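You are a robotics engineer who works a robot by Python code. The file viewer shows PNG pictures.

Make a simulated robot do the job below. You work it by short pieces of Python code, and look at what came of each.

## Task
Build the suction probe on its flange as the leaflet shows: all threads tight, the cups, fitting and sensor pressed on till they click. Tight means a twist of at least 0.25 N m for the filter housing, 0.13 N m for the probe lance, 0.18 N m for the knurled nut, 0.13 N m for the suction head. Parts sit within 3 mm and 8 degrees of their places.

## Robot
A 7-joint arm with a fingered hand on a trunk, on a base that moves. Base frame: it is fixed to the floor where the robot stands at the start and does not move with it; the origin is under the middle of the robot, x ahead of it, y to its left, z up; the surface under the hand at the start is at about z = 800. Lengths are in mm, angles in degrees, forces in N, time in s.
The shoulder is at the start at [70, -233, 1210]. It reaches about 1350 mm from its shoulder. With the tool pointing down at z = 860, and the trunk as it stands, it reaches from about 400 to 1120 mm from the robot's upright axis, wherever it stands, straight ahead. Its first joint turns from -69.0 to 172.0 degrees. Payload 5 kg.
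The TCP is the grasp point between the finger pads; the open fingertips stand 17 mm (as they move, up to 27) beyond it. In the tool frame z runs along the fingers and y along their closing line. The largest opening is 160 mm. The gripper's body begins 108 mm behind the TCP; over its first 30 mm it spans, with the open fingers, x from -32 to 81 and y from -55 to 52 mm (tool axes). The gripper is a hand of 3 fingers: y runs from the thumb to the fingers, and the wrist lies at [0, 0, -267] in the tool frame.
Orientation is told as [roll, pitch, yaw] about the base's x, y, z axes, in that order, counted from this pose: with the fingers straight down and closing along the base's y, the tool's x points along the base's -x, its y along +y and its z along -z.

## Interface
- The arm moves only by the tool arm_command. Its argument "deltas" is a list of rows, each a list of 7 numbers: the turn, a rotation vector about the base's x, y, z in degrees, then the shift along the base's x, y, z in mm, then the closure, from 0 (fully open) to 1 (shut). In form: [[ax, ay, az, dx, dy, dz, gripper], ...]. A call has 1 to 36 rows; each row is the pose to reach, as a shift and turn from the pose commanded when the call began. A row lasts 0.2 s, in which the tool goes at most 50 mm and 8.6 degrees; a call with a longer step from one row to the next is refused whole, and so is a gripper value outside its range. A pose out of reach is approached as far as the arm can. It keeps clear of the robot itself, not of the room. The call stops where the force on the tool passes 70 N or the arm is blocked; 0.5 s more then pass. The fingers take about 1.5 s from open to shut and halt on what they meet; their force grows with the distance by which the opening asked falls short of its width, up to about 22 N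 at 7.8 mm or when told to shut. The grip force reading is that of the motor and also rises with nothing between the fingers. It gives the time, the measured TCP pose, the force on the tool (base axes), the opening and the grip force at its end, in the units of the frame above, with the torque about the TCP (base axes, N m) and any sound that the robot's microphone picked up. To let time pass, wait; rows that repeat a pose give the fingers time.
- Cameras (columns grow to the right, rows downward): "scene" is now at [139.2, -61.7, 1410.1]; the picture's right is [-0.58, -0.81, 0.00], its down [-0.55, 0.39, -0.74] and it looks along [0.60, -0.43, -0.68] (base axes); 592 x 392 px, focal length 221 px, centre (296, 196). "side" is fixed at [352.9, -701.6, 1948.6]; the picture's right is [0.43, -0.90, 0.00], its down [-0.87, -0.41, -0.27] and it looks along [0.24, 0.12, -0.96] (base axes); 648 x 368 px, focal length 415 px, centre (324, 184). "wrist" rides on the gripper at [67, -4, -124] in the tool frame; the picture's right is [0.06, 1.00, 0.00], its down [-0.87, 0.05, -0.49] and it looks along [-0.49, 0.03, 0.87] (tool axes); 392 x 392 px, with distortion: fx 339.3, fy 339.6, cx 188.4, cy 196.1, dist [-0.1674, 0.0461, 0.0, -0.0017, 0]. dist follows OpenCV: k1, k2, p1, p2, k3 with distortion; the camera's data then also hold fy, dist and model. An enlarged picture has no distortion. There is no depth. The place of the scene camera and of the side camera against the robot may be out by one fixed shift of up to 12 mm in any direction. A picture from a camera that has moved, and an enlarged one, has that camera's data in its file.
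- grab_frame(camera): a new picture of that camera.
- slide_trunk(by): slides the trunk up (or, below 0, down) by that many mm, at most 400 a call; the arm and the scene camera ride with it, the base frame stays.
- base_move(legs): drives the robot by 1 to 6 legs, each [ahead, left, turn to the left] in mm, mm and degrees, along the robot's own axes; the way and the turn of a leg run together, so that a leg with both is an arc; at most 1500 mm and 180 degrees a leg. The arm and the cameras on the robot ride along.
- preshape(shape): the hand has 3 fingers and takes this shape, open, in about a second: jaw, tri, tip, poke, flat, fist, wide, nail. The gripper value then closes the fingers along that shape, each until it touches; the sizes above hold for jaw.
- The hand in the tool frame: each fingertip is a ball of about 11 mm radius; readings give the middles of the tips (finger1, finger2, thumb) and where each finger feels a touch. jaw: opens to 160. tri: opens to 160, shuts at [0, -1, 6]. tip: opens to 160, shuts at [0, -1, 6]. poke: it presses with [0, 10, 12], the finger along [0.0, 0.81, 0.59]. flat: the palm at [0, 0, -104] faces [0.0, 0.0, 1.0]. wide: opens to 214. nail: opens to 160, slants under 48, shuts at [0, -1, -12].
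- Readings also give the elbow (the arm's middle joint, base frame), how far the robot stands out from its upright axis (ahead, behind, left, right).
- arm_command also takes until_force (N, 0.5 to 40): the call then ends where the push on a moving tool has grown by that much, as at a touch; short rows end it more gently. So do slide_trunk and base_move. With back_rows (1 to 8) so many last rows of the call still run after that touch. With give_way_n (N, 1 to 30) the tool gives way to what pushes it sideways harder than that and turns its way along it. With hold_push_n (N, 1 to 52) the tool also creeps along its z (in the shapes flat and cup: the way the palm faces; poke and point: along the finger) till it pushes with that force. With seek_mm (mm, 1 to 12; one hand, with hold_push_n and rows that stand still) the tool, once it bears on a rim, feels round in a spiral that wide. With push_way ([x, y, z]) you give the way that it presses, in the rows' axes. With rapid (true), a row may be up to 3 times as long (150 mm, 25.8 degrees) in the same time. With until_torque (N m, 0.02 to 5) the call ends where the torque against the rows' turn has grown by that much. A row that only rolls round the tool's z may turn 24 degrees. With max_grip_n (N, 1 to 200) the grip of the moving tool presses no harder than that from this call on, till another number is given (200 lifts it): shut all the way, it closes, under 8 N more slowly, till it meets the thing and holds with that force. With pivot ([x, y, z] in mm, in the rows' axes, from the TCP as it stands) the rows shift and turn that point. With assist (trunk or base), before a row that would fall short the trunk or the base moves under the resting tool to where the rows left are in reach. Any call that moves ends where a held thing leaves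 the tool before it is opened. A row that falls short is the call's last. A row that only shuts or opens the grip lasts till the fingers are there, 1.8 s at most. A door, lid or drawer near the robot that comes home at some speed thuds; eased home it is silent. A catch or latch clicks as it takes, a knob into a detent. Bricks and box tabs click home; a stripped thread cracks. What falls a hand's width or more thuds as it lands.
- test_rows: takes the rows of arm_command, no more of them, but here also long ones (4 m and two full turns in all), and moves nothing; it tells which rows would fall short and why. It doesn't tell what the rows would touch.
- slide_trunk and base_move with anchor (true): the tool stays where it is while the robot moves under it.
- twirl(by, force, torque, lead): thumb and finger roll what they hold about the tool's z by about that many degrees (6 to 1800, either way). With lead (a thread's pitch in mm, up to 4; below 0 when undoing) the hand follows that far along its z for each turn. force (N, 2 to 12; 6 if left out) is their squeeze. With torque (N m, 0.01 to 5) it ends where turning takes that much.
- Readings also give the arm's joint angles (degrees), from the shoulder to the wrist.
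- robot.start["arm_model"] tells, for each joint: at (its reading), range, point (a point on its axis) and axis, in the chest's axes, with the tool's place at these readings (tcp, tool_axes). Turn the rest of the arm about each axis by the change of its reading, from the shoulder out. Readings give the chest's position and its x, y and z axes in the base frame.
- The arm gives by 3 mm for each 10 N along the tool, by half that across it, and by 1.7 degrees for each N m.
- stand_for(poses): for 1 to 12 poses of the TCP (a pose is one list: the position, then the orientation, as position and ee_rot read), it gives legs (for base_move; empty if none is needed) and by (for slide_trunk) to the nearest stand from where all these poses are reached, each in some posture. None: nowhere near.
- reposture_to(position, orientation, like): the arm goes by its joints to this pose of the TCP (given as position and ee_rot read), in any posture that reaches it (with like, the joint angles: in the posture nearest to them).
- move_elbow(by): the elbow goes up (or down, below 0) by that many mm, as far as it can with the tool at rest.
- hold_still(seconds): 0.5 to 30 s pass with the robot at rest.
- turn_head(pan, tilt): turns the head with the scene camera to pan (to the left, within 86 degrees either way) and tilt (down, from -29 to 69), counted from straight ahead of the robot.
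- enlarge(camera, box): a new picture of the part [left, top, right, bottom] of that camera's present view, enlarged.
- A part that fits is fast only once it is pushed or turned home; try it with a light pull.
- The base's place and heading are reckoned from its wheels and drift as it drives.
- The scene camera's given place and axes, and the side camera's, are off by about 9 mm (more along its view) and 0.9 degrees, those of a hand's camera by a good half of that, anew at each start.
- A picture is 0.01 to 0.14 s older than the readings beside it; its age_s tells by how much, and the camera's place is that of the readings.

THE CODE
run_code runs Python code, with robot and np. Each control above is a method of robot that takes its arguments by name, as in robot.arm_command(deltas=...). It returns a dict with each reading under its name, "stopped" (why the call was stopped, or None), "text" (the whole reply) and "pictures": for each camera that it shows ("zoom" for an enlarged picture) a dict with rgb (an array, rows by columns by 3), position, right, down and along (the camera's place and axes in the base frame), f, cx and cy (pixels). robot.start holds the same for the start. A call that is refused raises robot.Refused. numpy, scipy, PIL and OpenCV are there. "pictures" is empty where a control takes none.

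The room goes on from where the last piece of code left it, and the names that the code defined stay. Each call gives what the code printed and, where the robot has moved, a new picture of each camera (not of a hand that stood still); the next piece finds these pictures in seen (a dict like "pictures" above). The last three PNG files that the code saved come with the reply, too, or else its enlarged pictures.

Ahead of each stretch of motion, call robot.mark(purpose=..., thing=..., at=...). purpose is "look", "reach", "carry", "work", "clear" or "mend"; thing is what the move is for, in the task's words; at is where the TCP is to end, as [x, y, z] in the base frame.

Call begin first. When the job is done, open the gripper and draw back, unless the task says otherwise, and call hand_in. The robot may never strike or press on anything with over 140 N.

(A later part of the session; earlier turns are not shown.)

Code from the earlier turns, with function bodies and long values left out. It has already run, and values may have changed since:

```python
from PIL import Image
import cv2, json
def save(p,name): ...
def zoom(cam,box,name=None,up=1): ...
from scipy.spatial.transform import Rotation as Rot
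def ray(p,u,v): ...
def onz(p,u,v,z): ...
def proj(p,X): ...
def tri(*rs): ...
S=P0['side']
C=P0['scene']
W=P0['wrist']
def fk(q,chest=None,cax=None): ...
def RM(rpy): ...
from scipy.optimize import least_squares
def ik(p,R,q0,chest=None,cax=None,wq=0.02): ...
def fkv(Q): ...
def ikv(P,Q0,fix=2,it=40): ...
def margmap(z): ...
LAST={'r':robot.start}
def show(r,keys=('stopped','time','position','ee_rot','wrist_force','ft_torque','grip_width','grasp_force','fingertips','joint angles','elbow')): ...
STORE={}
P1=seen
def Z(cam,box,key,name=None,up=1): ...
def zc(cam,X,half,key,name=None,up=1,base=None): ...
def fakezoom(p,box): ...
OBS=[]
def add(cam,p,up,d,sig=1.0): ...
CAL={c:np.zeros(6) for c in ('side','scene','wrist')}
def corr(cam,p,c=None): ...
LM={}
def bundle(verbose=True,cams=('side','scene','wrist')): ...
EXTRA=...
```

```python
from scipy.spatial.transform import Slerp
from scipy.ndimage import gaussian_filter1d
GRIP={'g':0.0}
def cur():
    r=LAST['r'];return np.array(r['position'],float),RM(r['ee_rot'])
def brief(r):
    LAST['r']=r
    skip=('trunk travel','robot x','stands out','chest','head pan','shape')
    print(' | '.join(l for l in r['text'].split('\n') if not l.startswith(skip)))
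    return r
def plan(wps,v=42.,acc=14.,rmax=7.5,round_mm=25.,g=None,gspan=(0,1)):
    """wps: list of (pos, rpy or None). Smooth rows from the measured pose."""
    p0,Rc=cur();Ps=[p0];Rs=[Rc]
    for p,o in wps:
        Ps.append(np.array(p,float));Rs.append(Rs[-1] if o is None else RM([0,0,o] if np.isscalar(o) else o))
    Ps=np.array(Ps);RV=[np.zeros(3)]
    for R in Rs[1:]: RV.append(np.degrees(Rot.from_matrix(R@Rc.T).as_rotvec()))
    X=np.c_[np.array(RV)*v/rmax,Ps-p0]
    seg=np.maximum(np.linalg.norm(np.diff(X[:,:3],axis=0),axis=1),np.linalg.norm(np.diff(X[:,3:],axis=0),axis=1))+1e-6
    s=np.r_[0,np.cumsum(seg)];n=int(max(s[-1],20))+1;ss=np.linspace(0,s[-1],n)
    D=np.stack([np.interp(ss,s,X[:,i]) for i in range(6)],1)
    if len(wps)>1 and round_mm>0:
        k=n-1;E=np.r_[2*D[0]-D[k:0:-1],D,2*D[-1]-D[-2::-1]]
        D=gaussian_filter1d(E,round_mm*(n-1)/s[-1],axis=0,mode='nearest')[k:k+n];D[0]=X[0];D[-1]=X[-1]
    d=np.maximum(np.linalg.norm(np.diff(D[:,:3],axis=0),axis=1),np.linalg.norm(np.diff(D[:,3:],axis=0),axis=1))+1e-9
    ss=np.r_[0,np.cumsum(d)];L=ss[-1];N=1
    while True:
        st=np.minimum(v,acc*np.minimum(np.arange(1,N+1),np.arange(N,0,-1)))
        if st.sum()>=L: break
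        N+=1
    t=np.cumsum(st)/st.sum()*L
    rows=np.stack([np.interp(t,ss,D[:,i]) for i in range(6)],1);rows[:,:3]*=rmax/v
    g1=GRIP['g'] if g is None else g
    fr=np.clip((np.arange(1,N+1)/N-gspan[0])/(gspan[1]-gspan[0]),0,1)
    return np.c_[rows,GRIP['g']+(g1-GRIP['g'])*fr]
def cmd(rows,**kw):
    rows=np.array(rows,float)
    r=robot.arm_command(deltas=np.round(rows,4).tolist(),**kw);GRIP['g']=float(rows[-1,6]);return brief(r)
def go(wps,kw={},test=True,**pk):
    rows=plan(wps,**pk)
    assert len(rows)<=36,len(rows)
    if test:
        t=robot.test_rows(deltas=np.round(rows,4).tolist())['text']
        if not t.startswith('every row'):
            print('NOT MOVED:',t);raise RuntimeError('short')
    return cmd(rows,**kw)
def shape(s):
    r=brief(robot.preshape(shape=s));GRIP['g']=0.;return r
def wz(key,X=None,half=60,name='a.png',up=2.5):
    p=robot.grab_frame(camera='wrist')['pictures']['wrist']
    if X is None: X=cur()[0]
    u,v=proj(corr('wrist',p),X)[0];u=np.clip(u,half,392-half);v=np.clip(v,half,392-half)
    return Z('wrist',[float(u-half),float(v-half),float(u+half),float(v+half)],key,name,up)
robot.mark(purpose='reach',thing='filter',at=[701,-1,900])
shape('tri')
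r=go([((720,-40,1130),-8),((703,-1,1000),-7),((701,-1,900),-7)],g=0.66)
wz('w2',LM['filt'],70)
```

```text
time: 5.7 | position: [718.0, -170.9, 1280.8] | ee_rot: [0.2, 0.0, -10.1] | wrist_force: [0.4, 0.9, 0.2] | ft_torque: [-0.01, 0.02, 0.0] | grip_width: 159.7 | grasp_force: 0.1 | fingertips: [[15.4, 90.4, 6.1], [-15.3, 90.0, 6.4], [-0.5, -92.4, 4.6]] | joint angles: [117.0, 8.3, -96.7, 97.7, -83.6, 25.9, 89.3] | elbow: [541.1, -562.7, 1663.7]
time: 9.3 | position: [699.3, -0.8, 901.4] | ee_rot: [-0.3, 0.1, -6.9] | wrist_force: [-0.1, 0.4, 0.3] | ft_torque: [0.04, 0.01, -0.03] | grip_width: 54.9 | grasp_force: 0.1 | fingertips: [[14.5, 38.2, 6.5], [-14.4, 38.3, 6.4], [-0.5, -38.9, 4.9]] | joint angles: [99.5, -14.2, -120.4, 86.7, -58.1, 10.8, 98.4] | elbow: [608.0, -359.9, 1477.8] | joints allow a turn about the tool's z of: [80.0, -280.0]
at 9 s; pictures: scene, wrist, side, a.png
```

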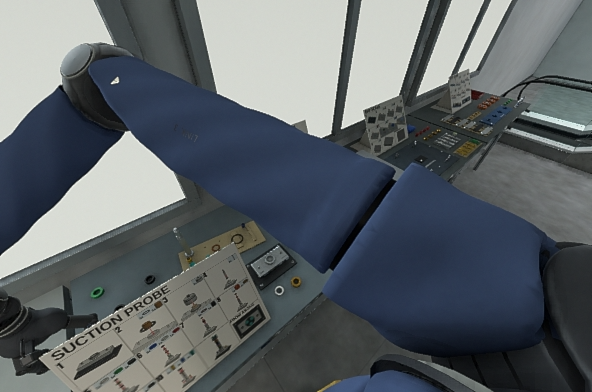

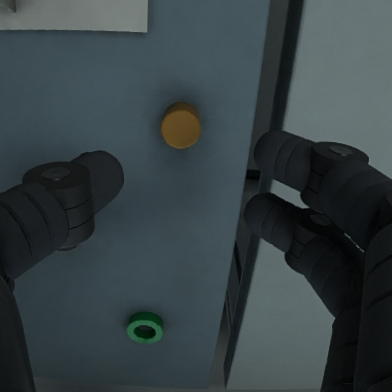

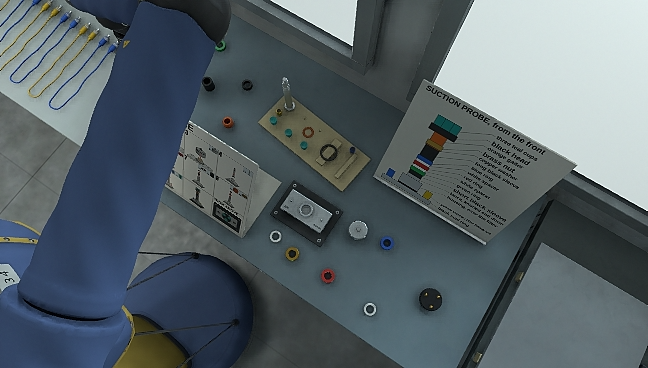

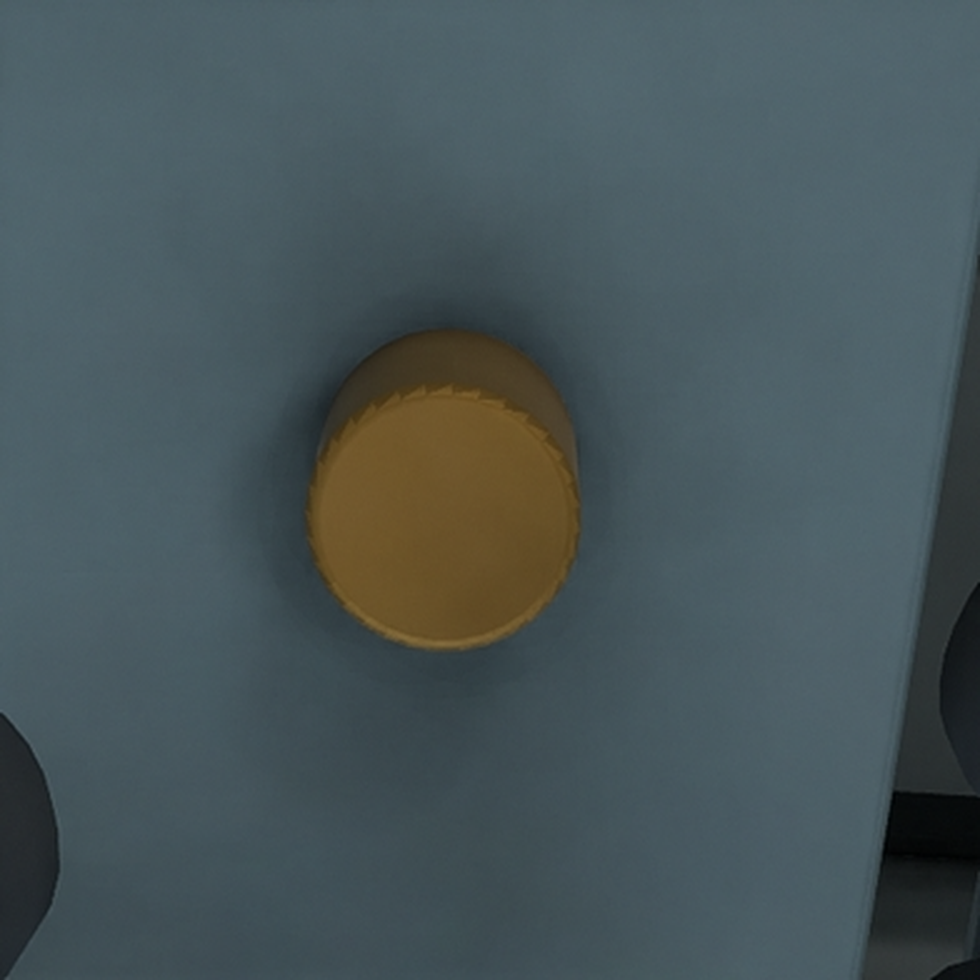

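```python
from scipy.ndimage import map_coordinates, gaussian_filter
def edges(p,uv,nrm,w,sign=0,blur=1.0):
    im=gaussian_filter(p['rgb'].astype(float),(blur,blur,0));t=np.arange(-w,w+.01,.25)
    U=uv[:,0,None]+nrm[:,0,None]*t-.5;V=uv[:,1,None]+nrm[:,1,None]*t-.5
    pr=np.stack([map_coordinates(im[...,c],[V,U],order=1,mode='nearest') for c in range(3)],2)
    g=np.gradient(gaussian_filter1d(pr,2,axis=1),axis=1)*4
    m=np.linalg.norm(g,axis=2) if sign==0 else np.maximum(sign*g.sum(2)/1.732,0)
    k=m.argmax(1);H,Wd=im.shape[:2]
    ok=(k>0)&(k<len(t)-1)&(uv[:,0]>3)&(uv[:,0]<Wd-3)&(uv[:,1]>3)&(uv[:,1]<H-3)
    return uv+nrm*t[k][:,None],m.max(1)*ok
def circ(X,r,a,Rm=np.eye(3)): return np.array(X)+(np.c_[r*np.cos(a),r*np.sin(a),0*a])@Rm.T
DRAW={}
def fitc(p,X,r,cam='wrist',arcs=((0,360),),w=(8,4,2.5),sign=0,fixr=False,thr=1.0,Rm=np.eye(3),quiet=False):
    """horizontal circle at height X[2]; arcs in degrees in the frame Rm"""
    q=corr(cam,p);X=np.array(X,float);a=np.radians(np.concatenate([np.arange(s,e,3.) for s,e in arcs]))
    for wi in w:
        uv=proj(q,circ(X,r,a,Rm));n=proj(q,circ(X,r+.1,a,Rm))-uv
        tg=proj(q,circ(X,r,a+.01,Rm))-uv;nn=np.c_[tg[:,1],-tg[:,0]];nn*=np.sign((nn*n).sum(1))[:,None];nn/=np.linalg.norm(nn,axis=1)[:,None]
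        e,m=edges(p,uv,nn,wi,sign);ok=m>thr;wt=np.sqrt(np.minimum(m[ok],np.median(m[ok]))/np.median(m[ok]))
        def f(x): return ((proj(q,circ(X+Rm@[x[0],x[1],0],r+(0 if fixr else x[2]),a[ok],Rm))-e[ok])*nn[ok]).sum(1)*wt
        s=least_squares(f,np.zeros(3),loss='cauchy',f_scale=.5);X=X+Rm@[s.x[0],s.x[1],0];r=r+(0 if fixr else s.x[2])
    DRAW.setdefault(id(p),[]).append((proj(q,circ(X,r,np.radians(np.arange(0,360,6.)),Rm)),e[ok]))
    if not quiet: print('circle',X,'d=%.2f'%(2*r),'n',ok.sum(),'med res %.2f'%np.median(np.abs(s.fun)))
    return X,r,proj(q,X)[0]
def draw(p,name='a.png',up=2.5,gain=1.0,extra=()):
    im=cv2.resize(np.clip(p['rgb']*float(gain),0,255).astype(np.uint8),None,fx=up,fy=up,interpolation=cv2.INTER_CUBIC)
    for c,e in DRAW.pop(id(p),[]):
        for u,v in c: cv2.circle(im,(int(u*up),int(v*up)),1,(255,0,0),-1)
        for u,v in e: cv2.circle(im,(int(u*up),int(v*up)),1,(0,255,0),-1)
    for c in extra:
        for u,v in c: cv2.circle(im,(int(u*up),int(v*up)),1,(255,255,0),-1)
    Image.fromarray(im).save(name)
p=STORE['w2'];q=corr('wrist',p)
X,r_,uv=fitc(p,onz(q,443/2.5,520/2.5,811),12,arcs=((-120,120),))
OBS.append(('wrist',p,'filt',uv[0],uv[1],1.0))
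draw(p)
p=wz('w2g',LM['green'],45,None);q=corr('wrist',p)
X,r_,uv=fitc(p,onz(corr('wrist',seen['wrist']),145,326,802.5),17.5,arcs=((-100,100),),w=(14,6,3))
X,r_,uv=fitc(p,X,10.3,w=(14,6,3),arcs=((60,300),))
draw(p,'b.png')
p=Z('wrist',[60,100,340,290],'w2f');Image.fromarray(np.clip(p['rgb']*2.,0,255).astype(np.uint8)).resize((1176,1176),Image.LANCZOS).save('c.png')
pc,Rc=cur();q=corr('wrist',p)
print(proj(q,[pc+Rc@np.array(t) for t in LAST['r']['fingertips']])*3)
print(Rc.T@(np.array(p['position'])-pc),Rc.T@np.array([p['right'],p['down'],p['along']]).T)
```

```text
circle [702.44  -5.27 811.  ] d=26.32 n 80 med res 0.24
circle [907.67 -54.12 802.5 ] d=30.68 n 46 med res 0.62
circle [912.73 -56.58 802.5 ] d=23.28 n 80 med res 0.14
[[903.78 434.99]
 [855.04 671.56]
 [157.24 530.35]]
[  66.38   -4.12 -123.36] [[ 0.06 -0.87 -0.49]
 [ 1.    0.05  0.03]
 [-0.   -0.49  0.87]]
at 9 s; pictures: a.png, b.png, c.png
```

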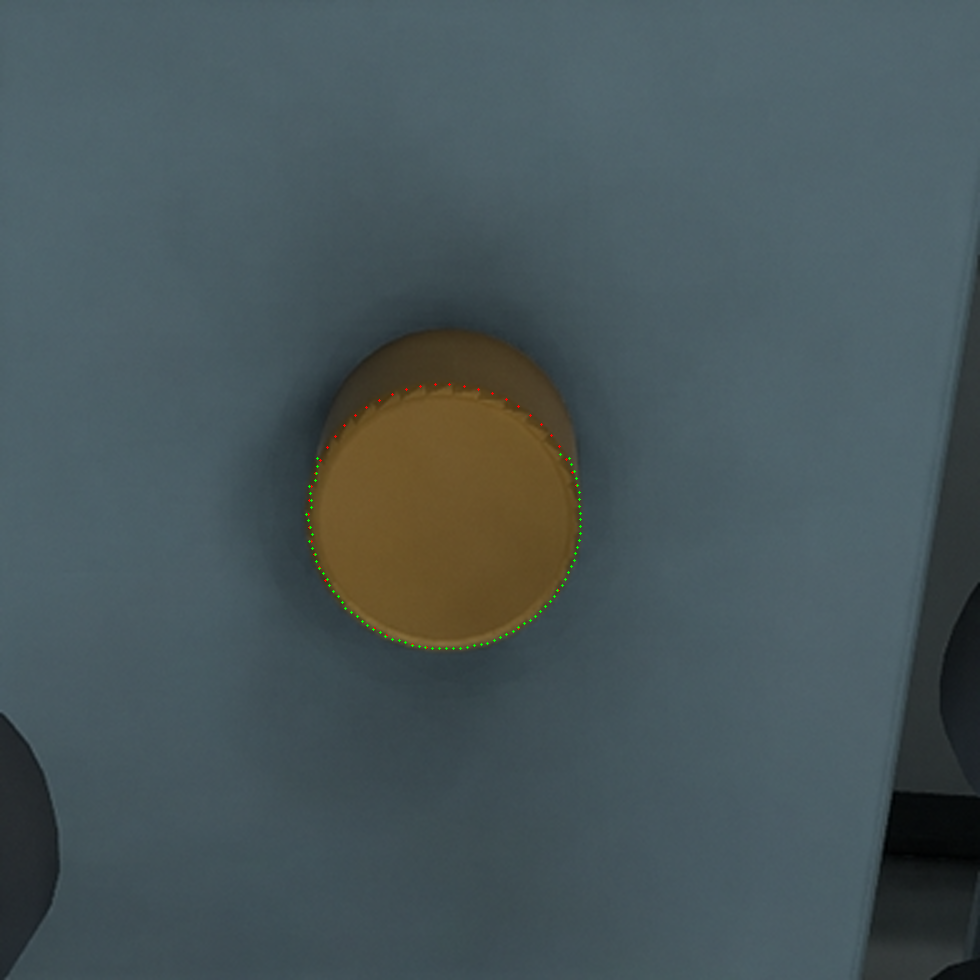

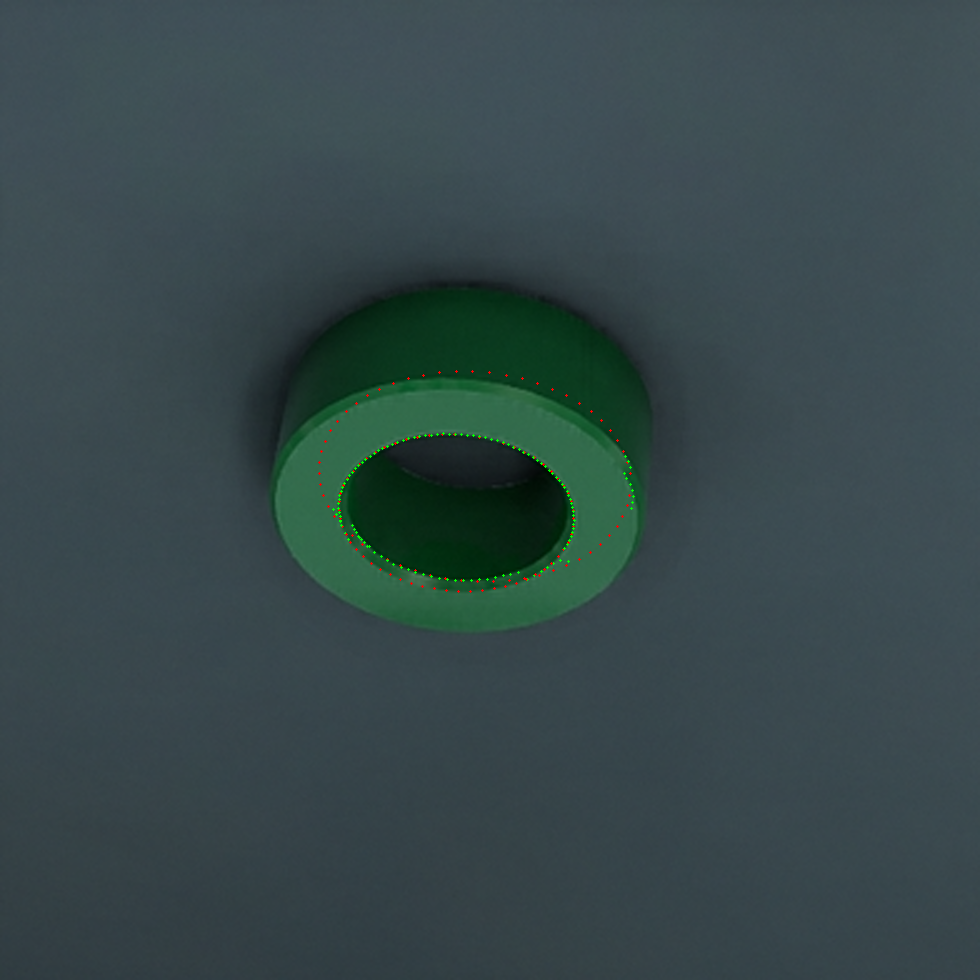

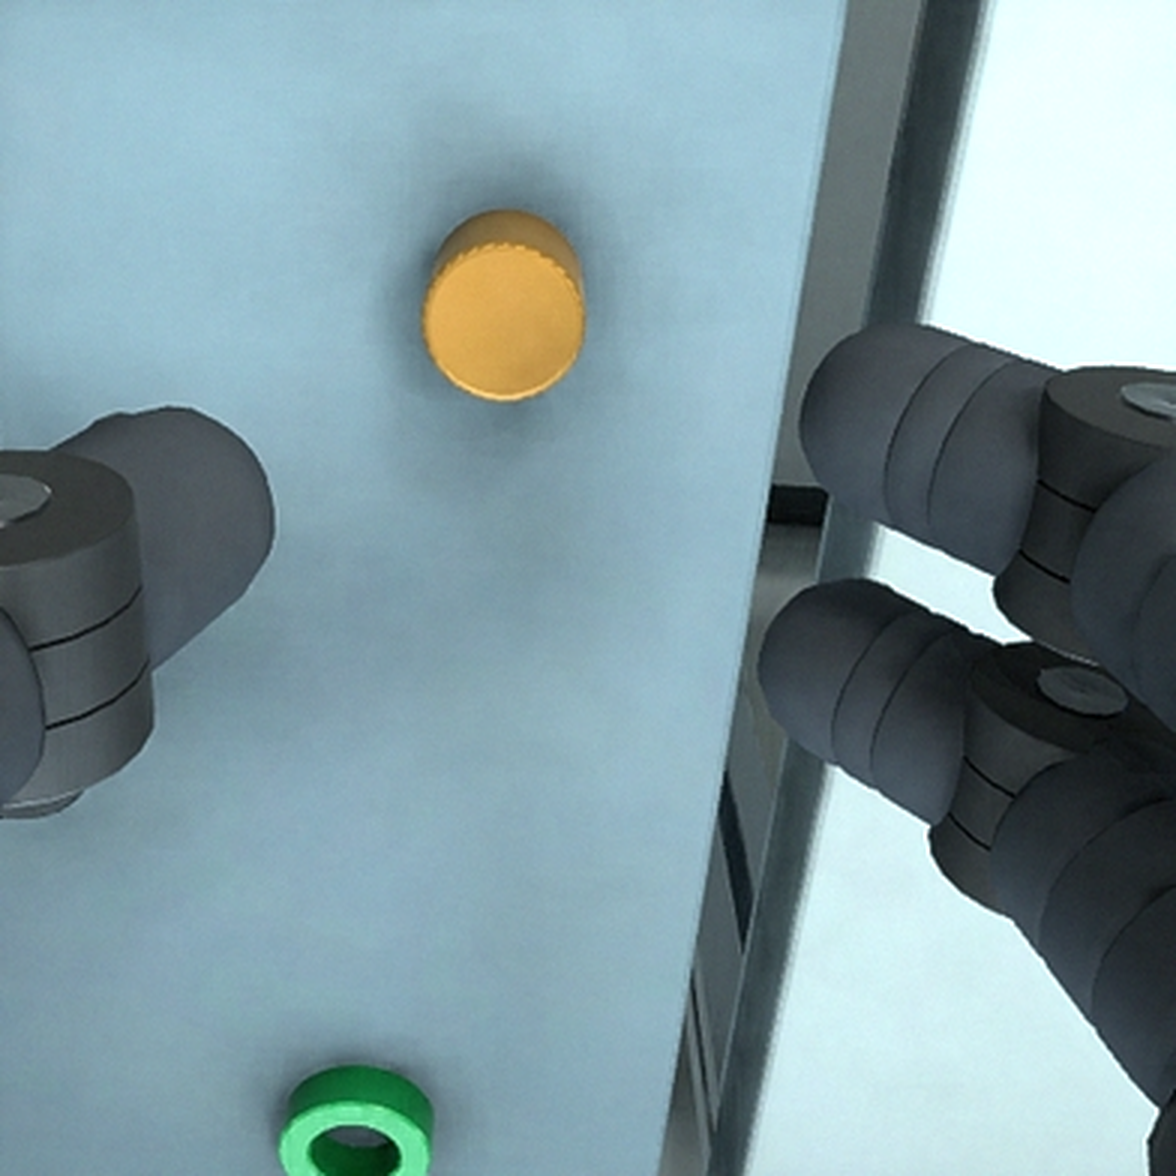

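```python
p=STORE['w2g'];q=corr('wrist',p)
X,r_,uv=fitc(p,onz(q,456/2.5,505/2.5,802.5),18,arcs=((-100,100),),w=(5,3));DRAW.clear()
OBS.append(('wrist',p,'green',uv[0],uv[1],2.0))
FT=[]
def ftres(X,cal):
    out=[]
    for p,T,uv,sig in FT: out+=list(((proj(corr('wrist',p,cal['wrist']),T)-uv)/sig).ravel())
    return out
EXTRA.append(ftres)
FT.append((STORE['w2f'],[pc+Rc@np.array(t) for t in LAST['r']['fingertips']],np.array([[908,430],[857,672],[162,520]])/3,2.5))
s=bundle()
# height of filter from its bottom edge
p=STORE['w2'];q=corr('wrist',p)
for zt in (786,788,790,792,794): print(zt,proj(q,LM['filt']*[1,1,0]+[-13.1,0,zt])*2.5)
```

```text
circle [912.74 -56.56 802.5 ] d=35.86 n 67 med res 0.08
air      [ 549.32 -497.96  844.07] +- [2.5 1.9 2.5]
blue     [ 565.37 -785.44  810.27] +- [3.5 2.9 2. ]
bluefit  [ 764.76 -585.02  833.27] +- [3.  2.4 3.8]
boss     [ 543.62 -547.72  847.72] +- [2.7 2.1 2.8]
cup1     [ 744.21 -336.53  832.1 ] +- [1.9 1.4 2.6]
cup2     [ 729.25 -394.6   832.11] +- [2.1 1.6 2.6]
cup3     [ 714.36 -453.12  832.13] +- [2.2 1.8 2.6]
filt     [700.85  -5.77 817.61] +- [1.4 0.6 3. ]
gaiter   [ 684.37 -211.99  819.68] +- [1.7 1.2 3.3]
green    [904.21 -55.7  810.26] +- [1.9 1.2 1.9]
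head     [ 480.1  -950.17  815.25] +- [4.3 3.8 3.5]
housing  [ 559.45 -698.51  831.16] +- [3.2 2.6 2.8]
lance    [ 812.04 -353.01  971.93] +- [1.8 1.5 2.3]
leafBTL  [ 868.74 -689.91 1138.4 ] +- [5.4 3.4 6.5]
leafBTR  [  824.72 -1047.53  1138.86] +- [6.4 5.7 7.8]
leafTL   [ 597.95  -19.92 1064.15] +- [4.  3.8 6.2]
leafTR   [ 550.34 -435.81 1061.8 ] +- [3.1 2.1 4.3]
long     [765.99 -97.75 838.6 ] +- [1.8 1.3 3.8]
nut      [ 423.62 -564.5   809.75] +- [2.9 2.3 3. ]
pin1     [ 797.4  -412.12  812.52] +- [2.3 1.8 2.8]
pin2     [ 782.35 -470.56  812.61] +- [2.4 1.9 2.8]
red      [ 413.69 -678.01  810.26] +- [3.3 2.5 1.9]
s1       [ 598.99 -481.38  811.14] +- [2.4 1.9 2.5]
s2       [ 505.07 -470.01  811.12] +- [2.5 1.9 2.5]
s3       [ 581.79 -625.19  811.17] +- [2.9 2.4 2.5]
s4       [ 487.72 -613.8   811.13] +- [3.  2.4 2.5]
seal     [ 729.04 -525.99  820.09] +- [2.6 2.1 2.9]
sens     [ 537.37 -597.55  844.08] +- [2.8 2.2 2.5]
short    [ 820.51 -201.25  812.79] +- [1.9 1.4 2.9]
stud     [ 559.87 -698.2   841.35] +- [3.2 2.6 2.7]
washer   [ 762.16 -441.41  810.52] +- [2.3 1.8 2.7]
white1   [ 445.67 -500.5   805.88] +- [2.7 2.1 2.8]
white2   [ 385.54 -816.33  805.88] +- [3.9 3.2 2.8]
yellow   [ 776.66 -337.93  834.91] +- [2.  1.5 2.7]
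side [-2.11  0.02 -7.12  0.12 -0.38 -0.85] +- [4.72 4.02 4.9  0.2  0.24 0.24]
scene [-0.37  0.18 27.69 -0.56  0.77  0.57] +- [3.2  4.28 4.   0.27 0.25 0.17]
wrist [ 1.08  0.35 -0.85 -0.01 -0.31 -0.18] +- [0.64 0.6  1.59 0.15 0.17 0.19]
rms 0.4174908594694255 max 3.0433114184282033
786 [[445.25 300.54]]
788 [[444.69 305.11]]
790 [[444.13 309.73]]
792 [[443.56 314.43]]
794 [[442.99 319.2 ]]
at 9 s; pictures: none, as the robot has not moved
```

```python
def yv(yaw): return np.array([-np.sin(np.radians(yaw)),np.cos(np.radians(yaw)),0])
def xv(yaw): return np.array([np.cos(np.radians(yaw)),np.sin(np.radians(yaw)),0])
T=LM['filt']+2.5*yv(-7);T[2]=828
robot.mark(purpose='reach',thing='filter',at=[T[0],T[1],820])
r=go([(T,-7)],g=0.72,v=25,acc=8)
p=wz('w3',LM['filt'],60,None)
X,r_,uv=fitc(p,LM['filt'],12.8,arcs=((-120,120),),w=(14,6,3));draw(p)
OBS.append(('wrist',p,'filt',uv[0],uv[1],2.0))
```

```text
time: 11.0 | position: [703.6, -3.7, 827.4] | ee_rot: [0.0, -0.1, -7.0] | wrist_force: [0.1, -0.8, 1.3] | ft_torque: [0.01, 0.02, -0.01] | grip_width: 43.9 | grasp_force: 0.1 | fingertips: [[14.6, 32.0, 6.5], [-14.7, 32.2, 5.8], [0.4, -34.4, 4.8]] | joint angles: [91.7, -14.2, -121.5, 82.0, -58.5, 5.6, 94.3] | elbow: [614.1, -361.3, 1406.3] | joints allow a turn about the tool's z of: [90.0, -280.0]
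circle [702.88  -6.59 817.61] d=26.18 n 80 med res 0.24
at 11 s; pictures: scene, wrist, side, a.png
```

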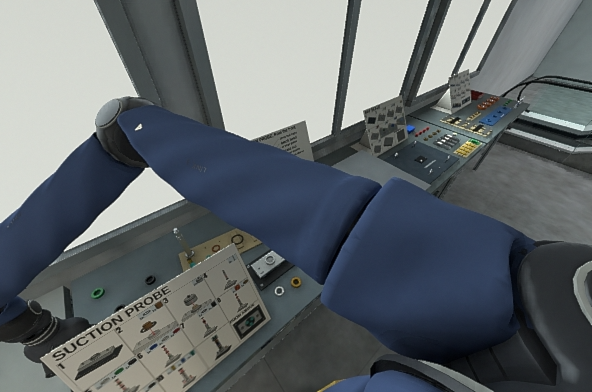

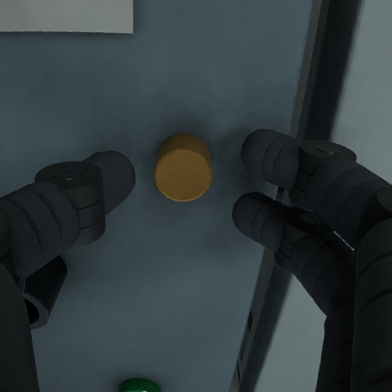

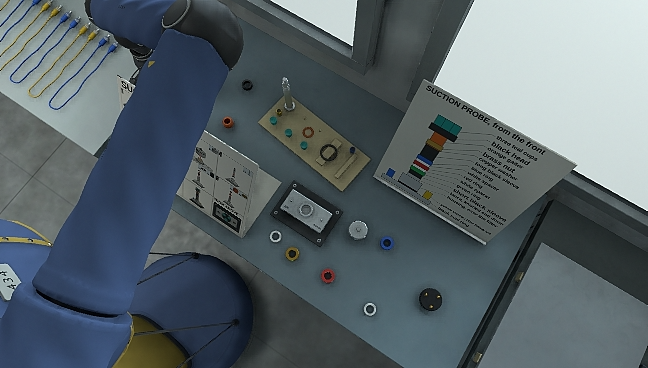

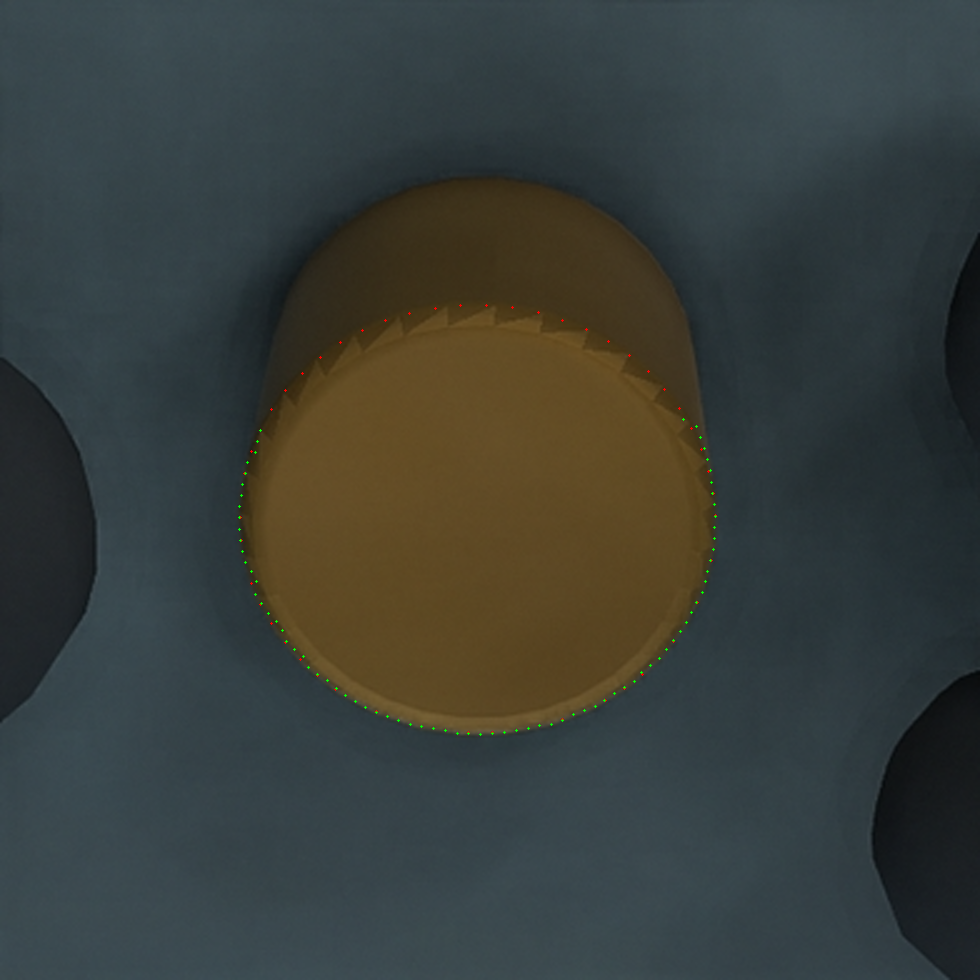

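```python
for k in ('w2','w3'):
    p=STORE[k];print(p['position'],p['_state']['position'],p['f'],np.round(p['along'],4).tolist())
for z in (812,817,822,827):
    for k in ('w2','w3'):
        p=STORE[k];q=corr('wrist',p);o=[o for o in OBS if o[1] is p][0]
        X=onz(q,o[3],o[4],z);rr={'w2':13.16*(q['position'][2]-z)/(q['position'][2]-811),'w3':13.09*(q['position'][2]-z)/(q['position'][2]-817.6)}[k]
        fitc(p,X,rr,arcs=((-120,120),),w=(3,2))
DRAW.clear()
p=Z('wrist',[60,100,340,290],'w3f');Image.fromarray(np.clip(p['rgb']*2.,0,255).astype(np.uint8)).resize((1176,1176),Image.LANCZOS).save('c.png')
pc,Rc=cur();q=corr('wrist',p)
print(proj(q,[pc+Rc@np.array(t) for t in LAST['r']['fingertips']])*3)
```

```text
[ 633.2    3.7 1024.9] [699.3, -0.8, 901.4] 916.1 [0.4883, -0.031, -0.8721]
[637.   -0.6 952. ] [703.6, -3.7, 827.4] 1090.7 [0.4902, -0.0283, -0.8712]
circle [702.64  -6.13 812.  ] d=26.30 n 80 med res 0.24
circle [705.61  -6.89 812.  ] d=27.27 n 80 med res 0.23
circle [701.01  -5.87 817.  ] d=25.69 n 80 med res 0.24
circle [703.17  -6.62 817.  ] d=26.30 n 80 med res 0.23
circle [699.39  -5.62 822.  ] d=25.07 n 80 med res 0.24
circle [700.74  -6.36 822.  ] d=25.33 n 80 med res 0.23
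circle [697.76  -5.36 827.  ] d=24.46 n 80 med res 0.24
circle [698.3  -6.1 827. ] d=24.37 n 80 med res 0.23
[[855.26 423.71]
 [812.39 665.62]
 [216.47 515.98]]
at 11 s; pictures: c.png
```

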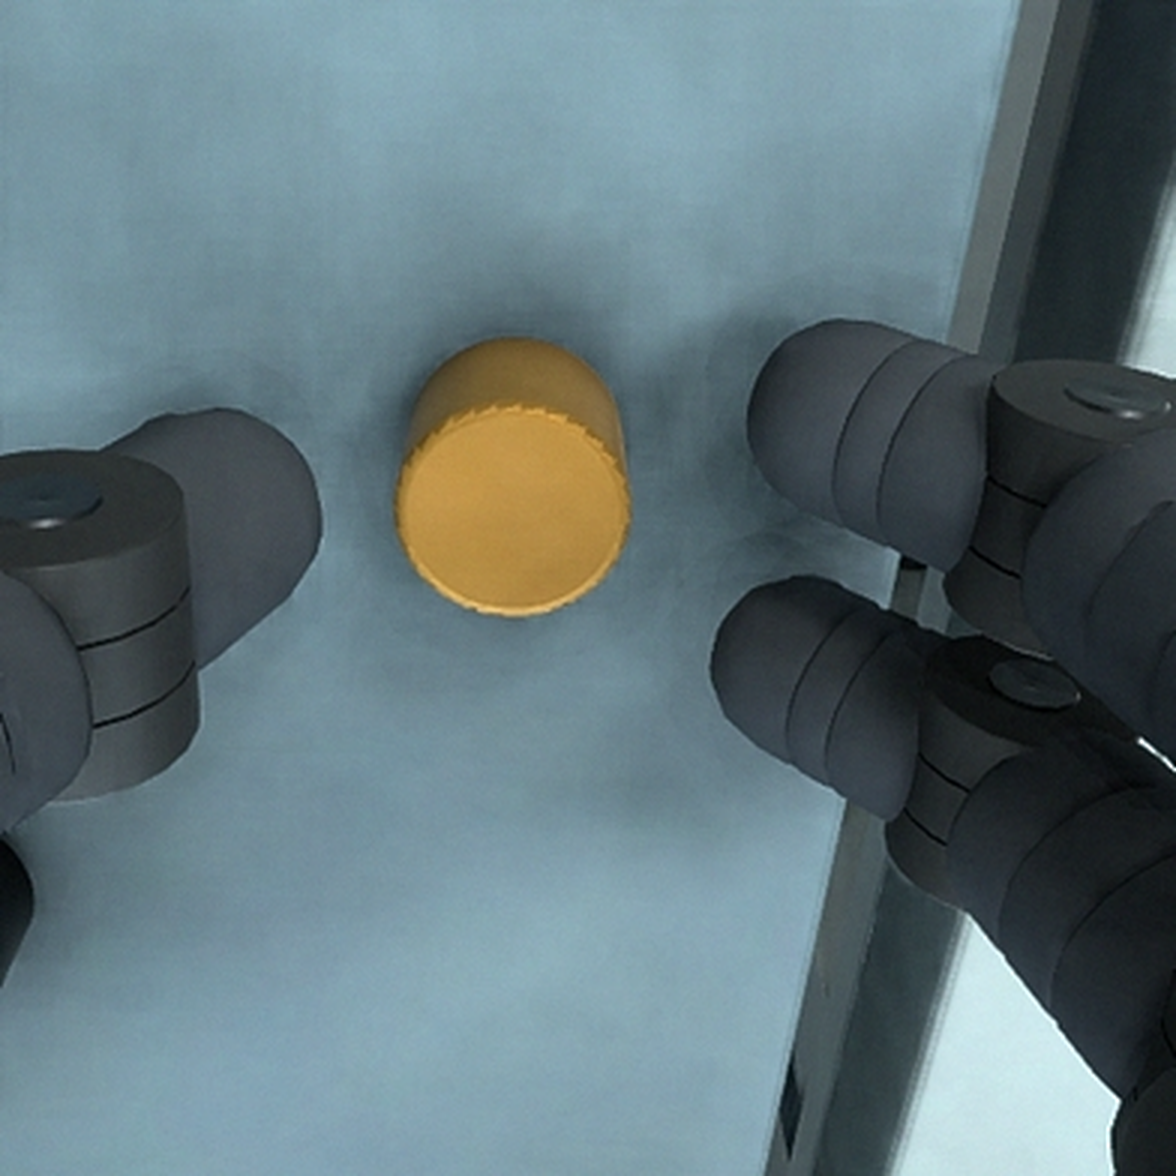

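```python
p=STORE['w1_left'];q=corr('wrist',p)
fitc(p,onz(q,882/2.5,147/2.5,824),12.3,arcs=((-60,170),),w=(3,2))
fitc(p,onz(q,699/2.5,845/2.5,815),17.5,arcs=((-100,100),),w=(3,2))
fitc(p,onz(q,699/2.5,845/2.5,815),10.8,w=(3,2))
fitc(p,onz(q,565/2.5,444/2.5,845),15,arcs=((-100,130),),w=(3,2),thr=.3)
fitc(p,onz(q,565/2.5,444/2.5,845),10.5,w=(3,2),thr=.3)
fitc(p,onz(q,231/2.5,646/2.5,818),15,arcs=((-100,100),),w=(3,2),thr=.3)
fitc(p,onz(q,128/2.5,174/2.5,826),15,w=(3,2))
fitc(p,onz(q,128/2.5,174/2.5,826),9,w=(3,2))
draw(p,gain=1.6)
p=STORE['w2g'];q=corr('wrist',p)
for z in (810,815): fitc(p,onz(q,456/2.5,505/2.5,z),17.3,arcs=((-100,100),),w=(5,3))
DRAW.clear()
p=STORE['w3'];q=corr('wrist',p)
for zt in (798,800,802,804,806): print(zt,proj(q,np.array([699.3,-6.2,0])+[-12.4,0,zt])*2.5)
```

```text
circle [700.91  -7.38 824.  ] d=24.73 n 77 med res 0.01
circle [902.6  -56.49 815.  ] d=34.62 n 67 med res 0.02
circle [902.43 -56.54 815.  ] d=21.53 n 120 med res 0.04
circle [764.52 -98.51 845.  ] d=31.95 n 77 med res 0.02
circle [764.81 -98.21 845.  ] d=21.51 n 120 med res 0.01
circle [ 818.9  -200.84  818.  ] d=32.88 n 67 med res 0.08
circle [ 684.09 -211.07  826.  ] d=29.86 n 120 med res 0.22
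circle [ 684.35 -211.54  826.  ] d=17.65 n 120 med res 0.02
circle [904.85 -55.8  810.  ] d=34.87 n 67 med res 0.06
circle [898.56 -54.41 815.  ] d=34.06 n 67 med res 0.07
798 [[472.44 135.  ]]
800 [[471.71 145.88]]
802 [[470.96 156.99]]
804 [[470.2  168.36]]
806 [[469.42 179.98]]
at 11 s; pictures: a.png
```

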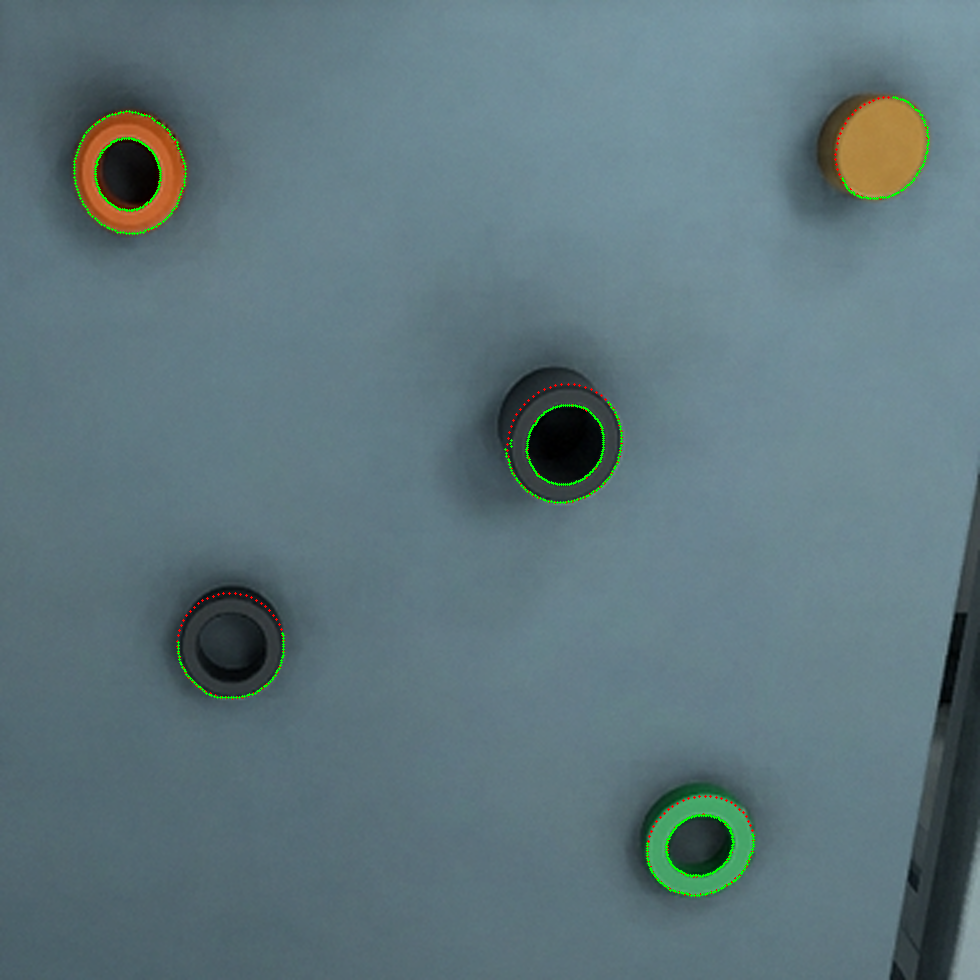

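```python
CMD={'p':np.array([702.85,-3.1,827.2]),'R':RM([0.1,-0.05,-7.03])}
LOG=[]
def cur(): return CMD['p'].copy(),CMD['R'].copy()
def meas():
    r=LAST['r'];return np.array(r['position'],float),RM(r['ee_rot'])
def sync(k=1.0,kr=None):
    p,R=meas();kr=k if kr is None else kr
    CMD['p']=CMD['p']+k*(p-CMD['p']);CMD['R']=Rot.from_rotvec(kr*Rot.from_matrix(R@CMD['R'].T).as_rotvec()).as_matrix()@CMD['R']
def cmd(rows,**kw):
    rows=np.array(rows,float)
    r=robot.arm_command(deltas=np.round(rows,4).tolist(),**kw);GRIP['g']=float(rows[-1,6]);brief(r)
    CMD['p']=CMD['p']+rows[-1,3:6];CMD['R']=Rot.from_rotvec(np.radians(rows[-1,:3])).as_matrix()@CMD['R']
    p,R=meas();e=p-CMD['p'];er=np.degrees(Rot.from_matrix(R@CMD['R'].T).as_rotvec())
    LOG.append((p,e,er));print('   meas-cmd',e,er,'stopped:',r['stopped'])
    if r['stopped'] or any(k in kw for k in('hold_push_n','give_way_n')) or np.abs(e).max()>4:
        if 'until_force' in kw and len(kw)<=2 and 'hold_push_n' not in kw and np.abs(e[:2]).max()<2.5: CMD['p'][2]=p[2]
        else: sync(1.0, 1.0 if np.abs(er).max()>1 else 0.15)
    else: sync(0.1)
    return r
def close(n=None,rows=None,**kw):
    pre=[] if rows is None else [list(r_) for r_ in rows]
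    last=pre[-1][:6] if pre else [0]*6
    if n: kw['max_grip_n']=n
    return cmd(pre+[list(last)+[1.0]],**kw)
T=np.array([699,-6.2,0])+2.5*yv(-7);T[2]=826.5
r=close(8,plan([(T,-7)],v=5,acc=3))
p=wz('w4',None,60)
```

```text
time: 13.1 | position: [699.5, -4.2, 827.1] | ee_rot: [0.0, -0.1, -7.0] | wrist_force: [0.2, 0.3, -0.3] | ft_torque: [-0.04, 0.01, -0.03] | grip_width: 15.2 | grasp_force: 3.9 | fingertips: [[15.2, 18.4, 5.5], [-15.2, 20.1, 6.2], [-0.5, -16.7, 5.5]] | touch: [[7.7, 13.7, 5.6], [-9.9, 14.6, 6.2], [-0.6, -8.2, 5.2]] | joint angles: [91.7, -14.0, -121.4, 82.6, -58.5, 5.2, 94.6] | elbow: [611.7, -364.1, 1407.9] | joints allow a turn about the tool's z of: [90.0, -280.0]
   meas-cmd [ 0.2  -0.48  0.6 ] [-0.01 -0.1   0.  ] stopped: None
at 13 s; pictures: scene, wrist, side, a.png
```

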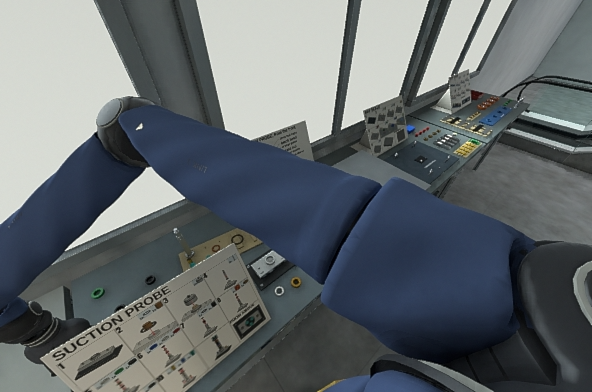

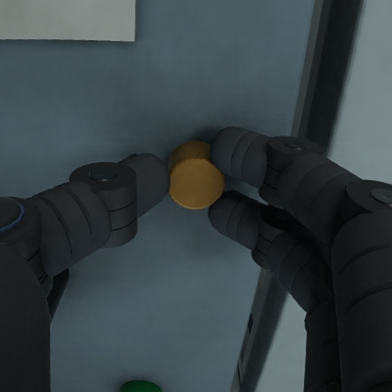

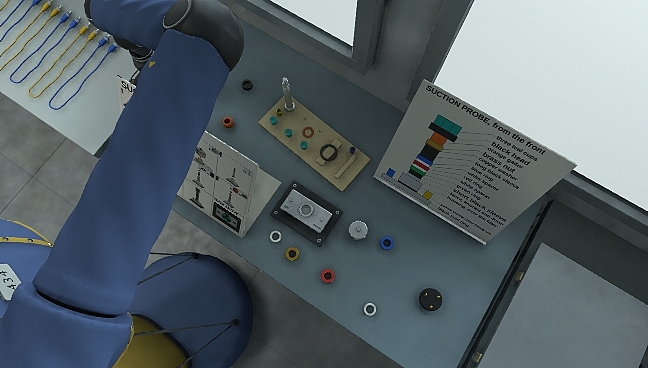

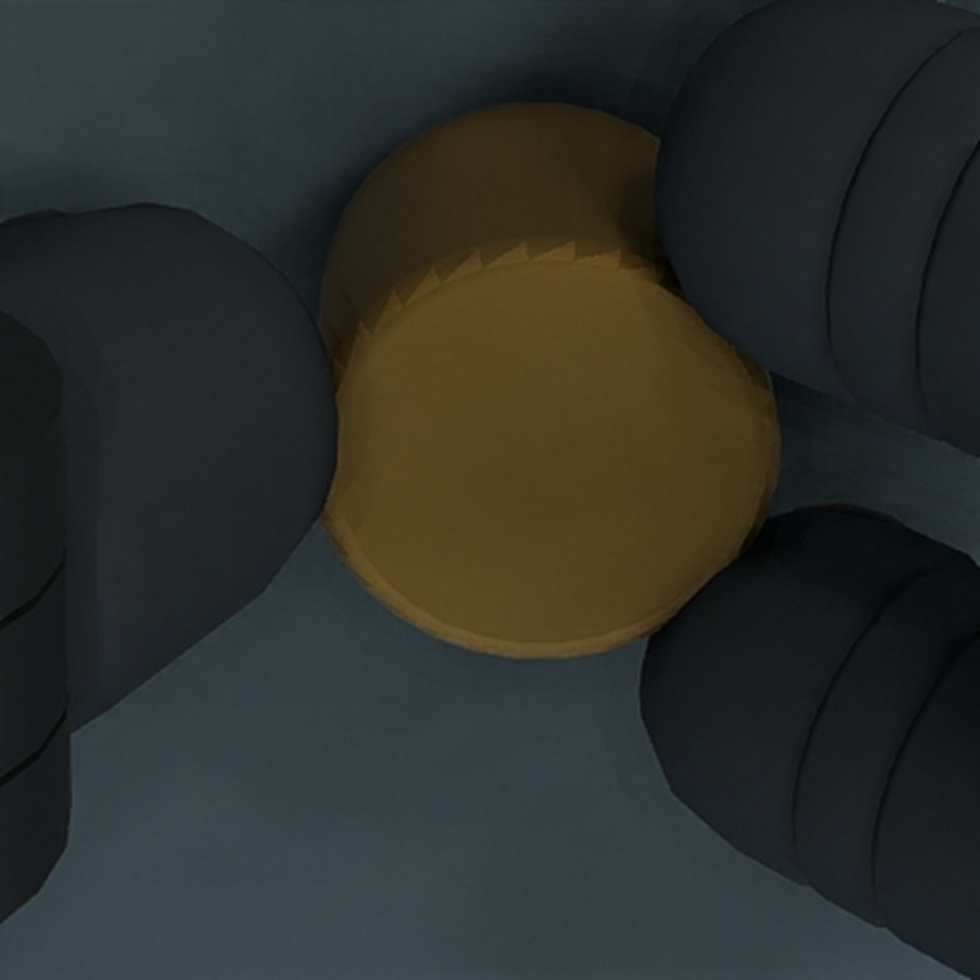

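```python
robot.mark(purpose='carry',thing='filter',at=[543,-552,935])
r=go([((704,-4,900),-7),((718,-120,930),-7),((705,-490,940),-7),((630,-565,945),-7),((543,-552,935),-7)],round_mm=30)
p=Z('wrist',[110,50,290,230],'w5','a.png',2.5)
zc('scene',[543,-548,880],40,'sc5','b.png',2)
```

```text
time: 18.3 | position: [544.1, -550.8, 934.3] | ee_rot: [-0.1, 0.2, -7.0] | wrist_force: [1.3, 0.0, -0.5] | ft_torque: [0.01, 0.0, 0.01] | grip_width: 16.1 | grasp_force: 8.1 | fingertips: [[15.0, 17.7, 5.7], [-15.2, 20.1, 6.2], [-0.5, -16.7, 5.5]] | touch: [[7.7, 13.0, 6.4], [-9.8, 14.2, 6.2], [-1.0, -8.1, 6.1]] | joint angles: [103.3, 47.9, -123.9, 126.9, -65.7, -6.9, 71.8] | elbow: [372.8, -887.8, 1479.8] | joints allow a turn about the tool's z of: [100.0, -240.0]
   meas-cmd [ 1.1  1.2 -0.7] [-0.07  0.21  0.  ] stopped: None
at 18 s; pictures: scene, wrist, side, a.png, b.png
```

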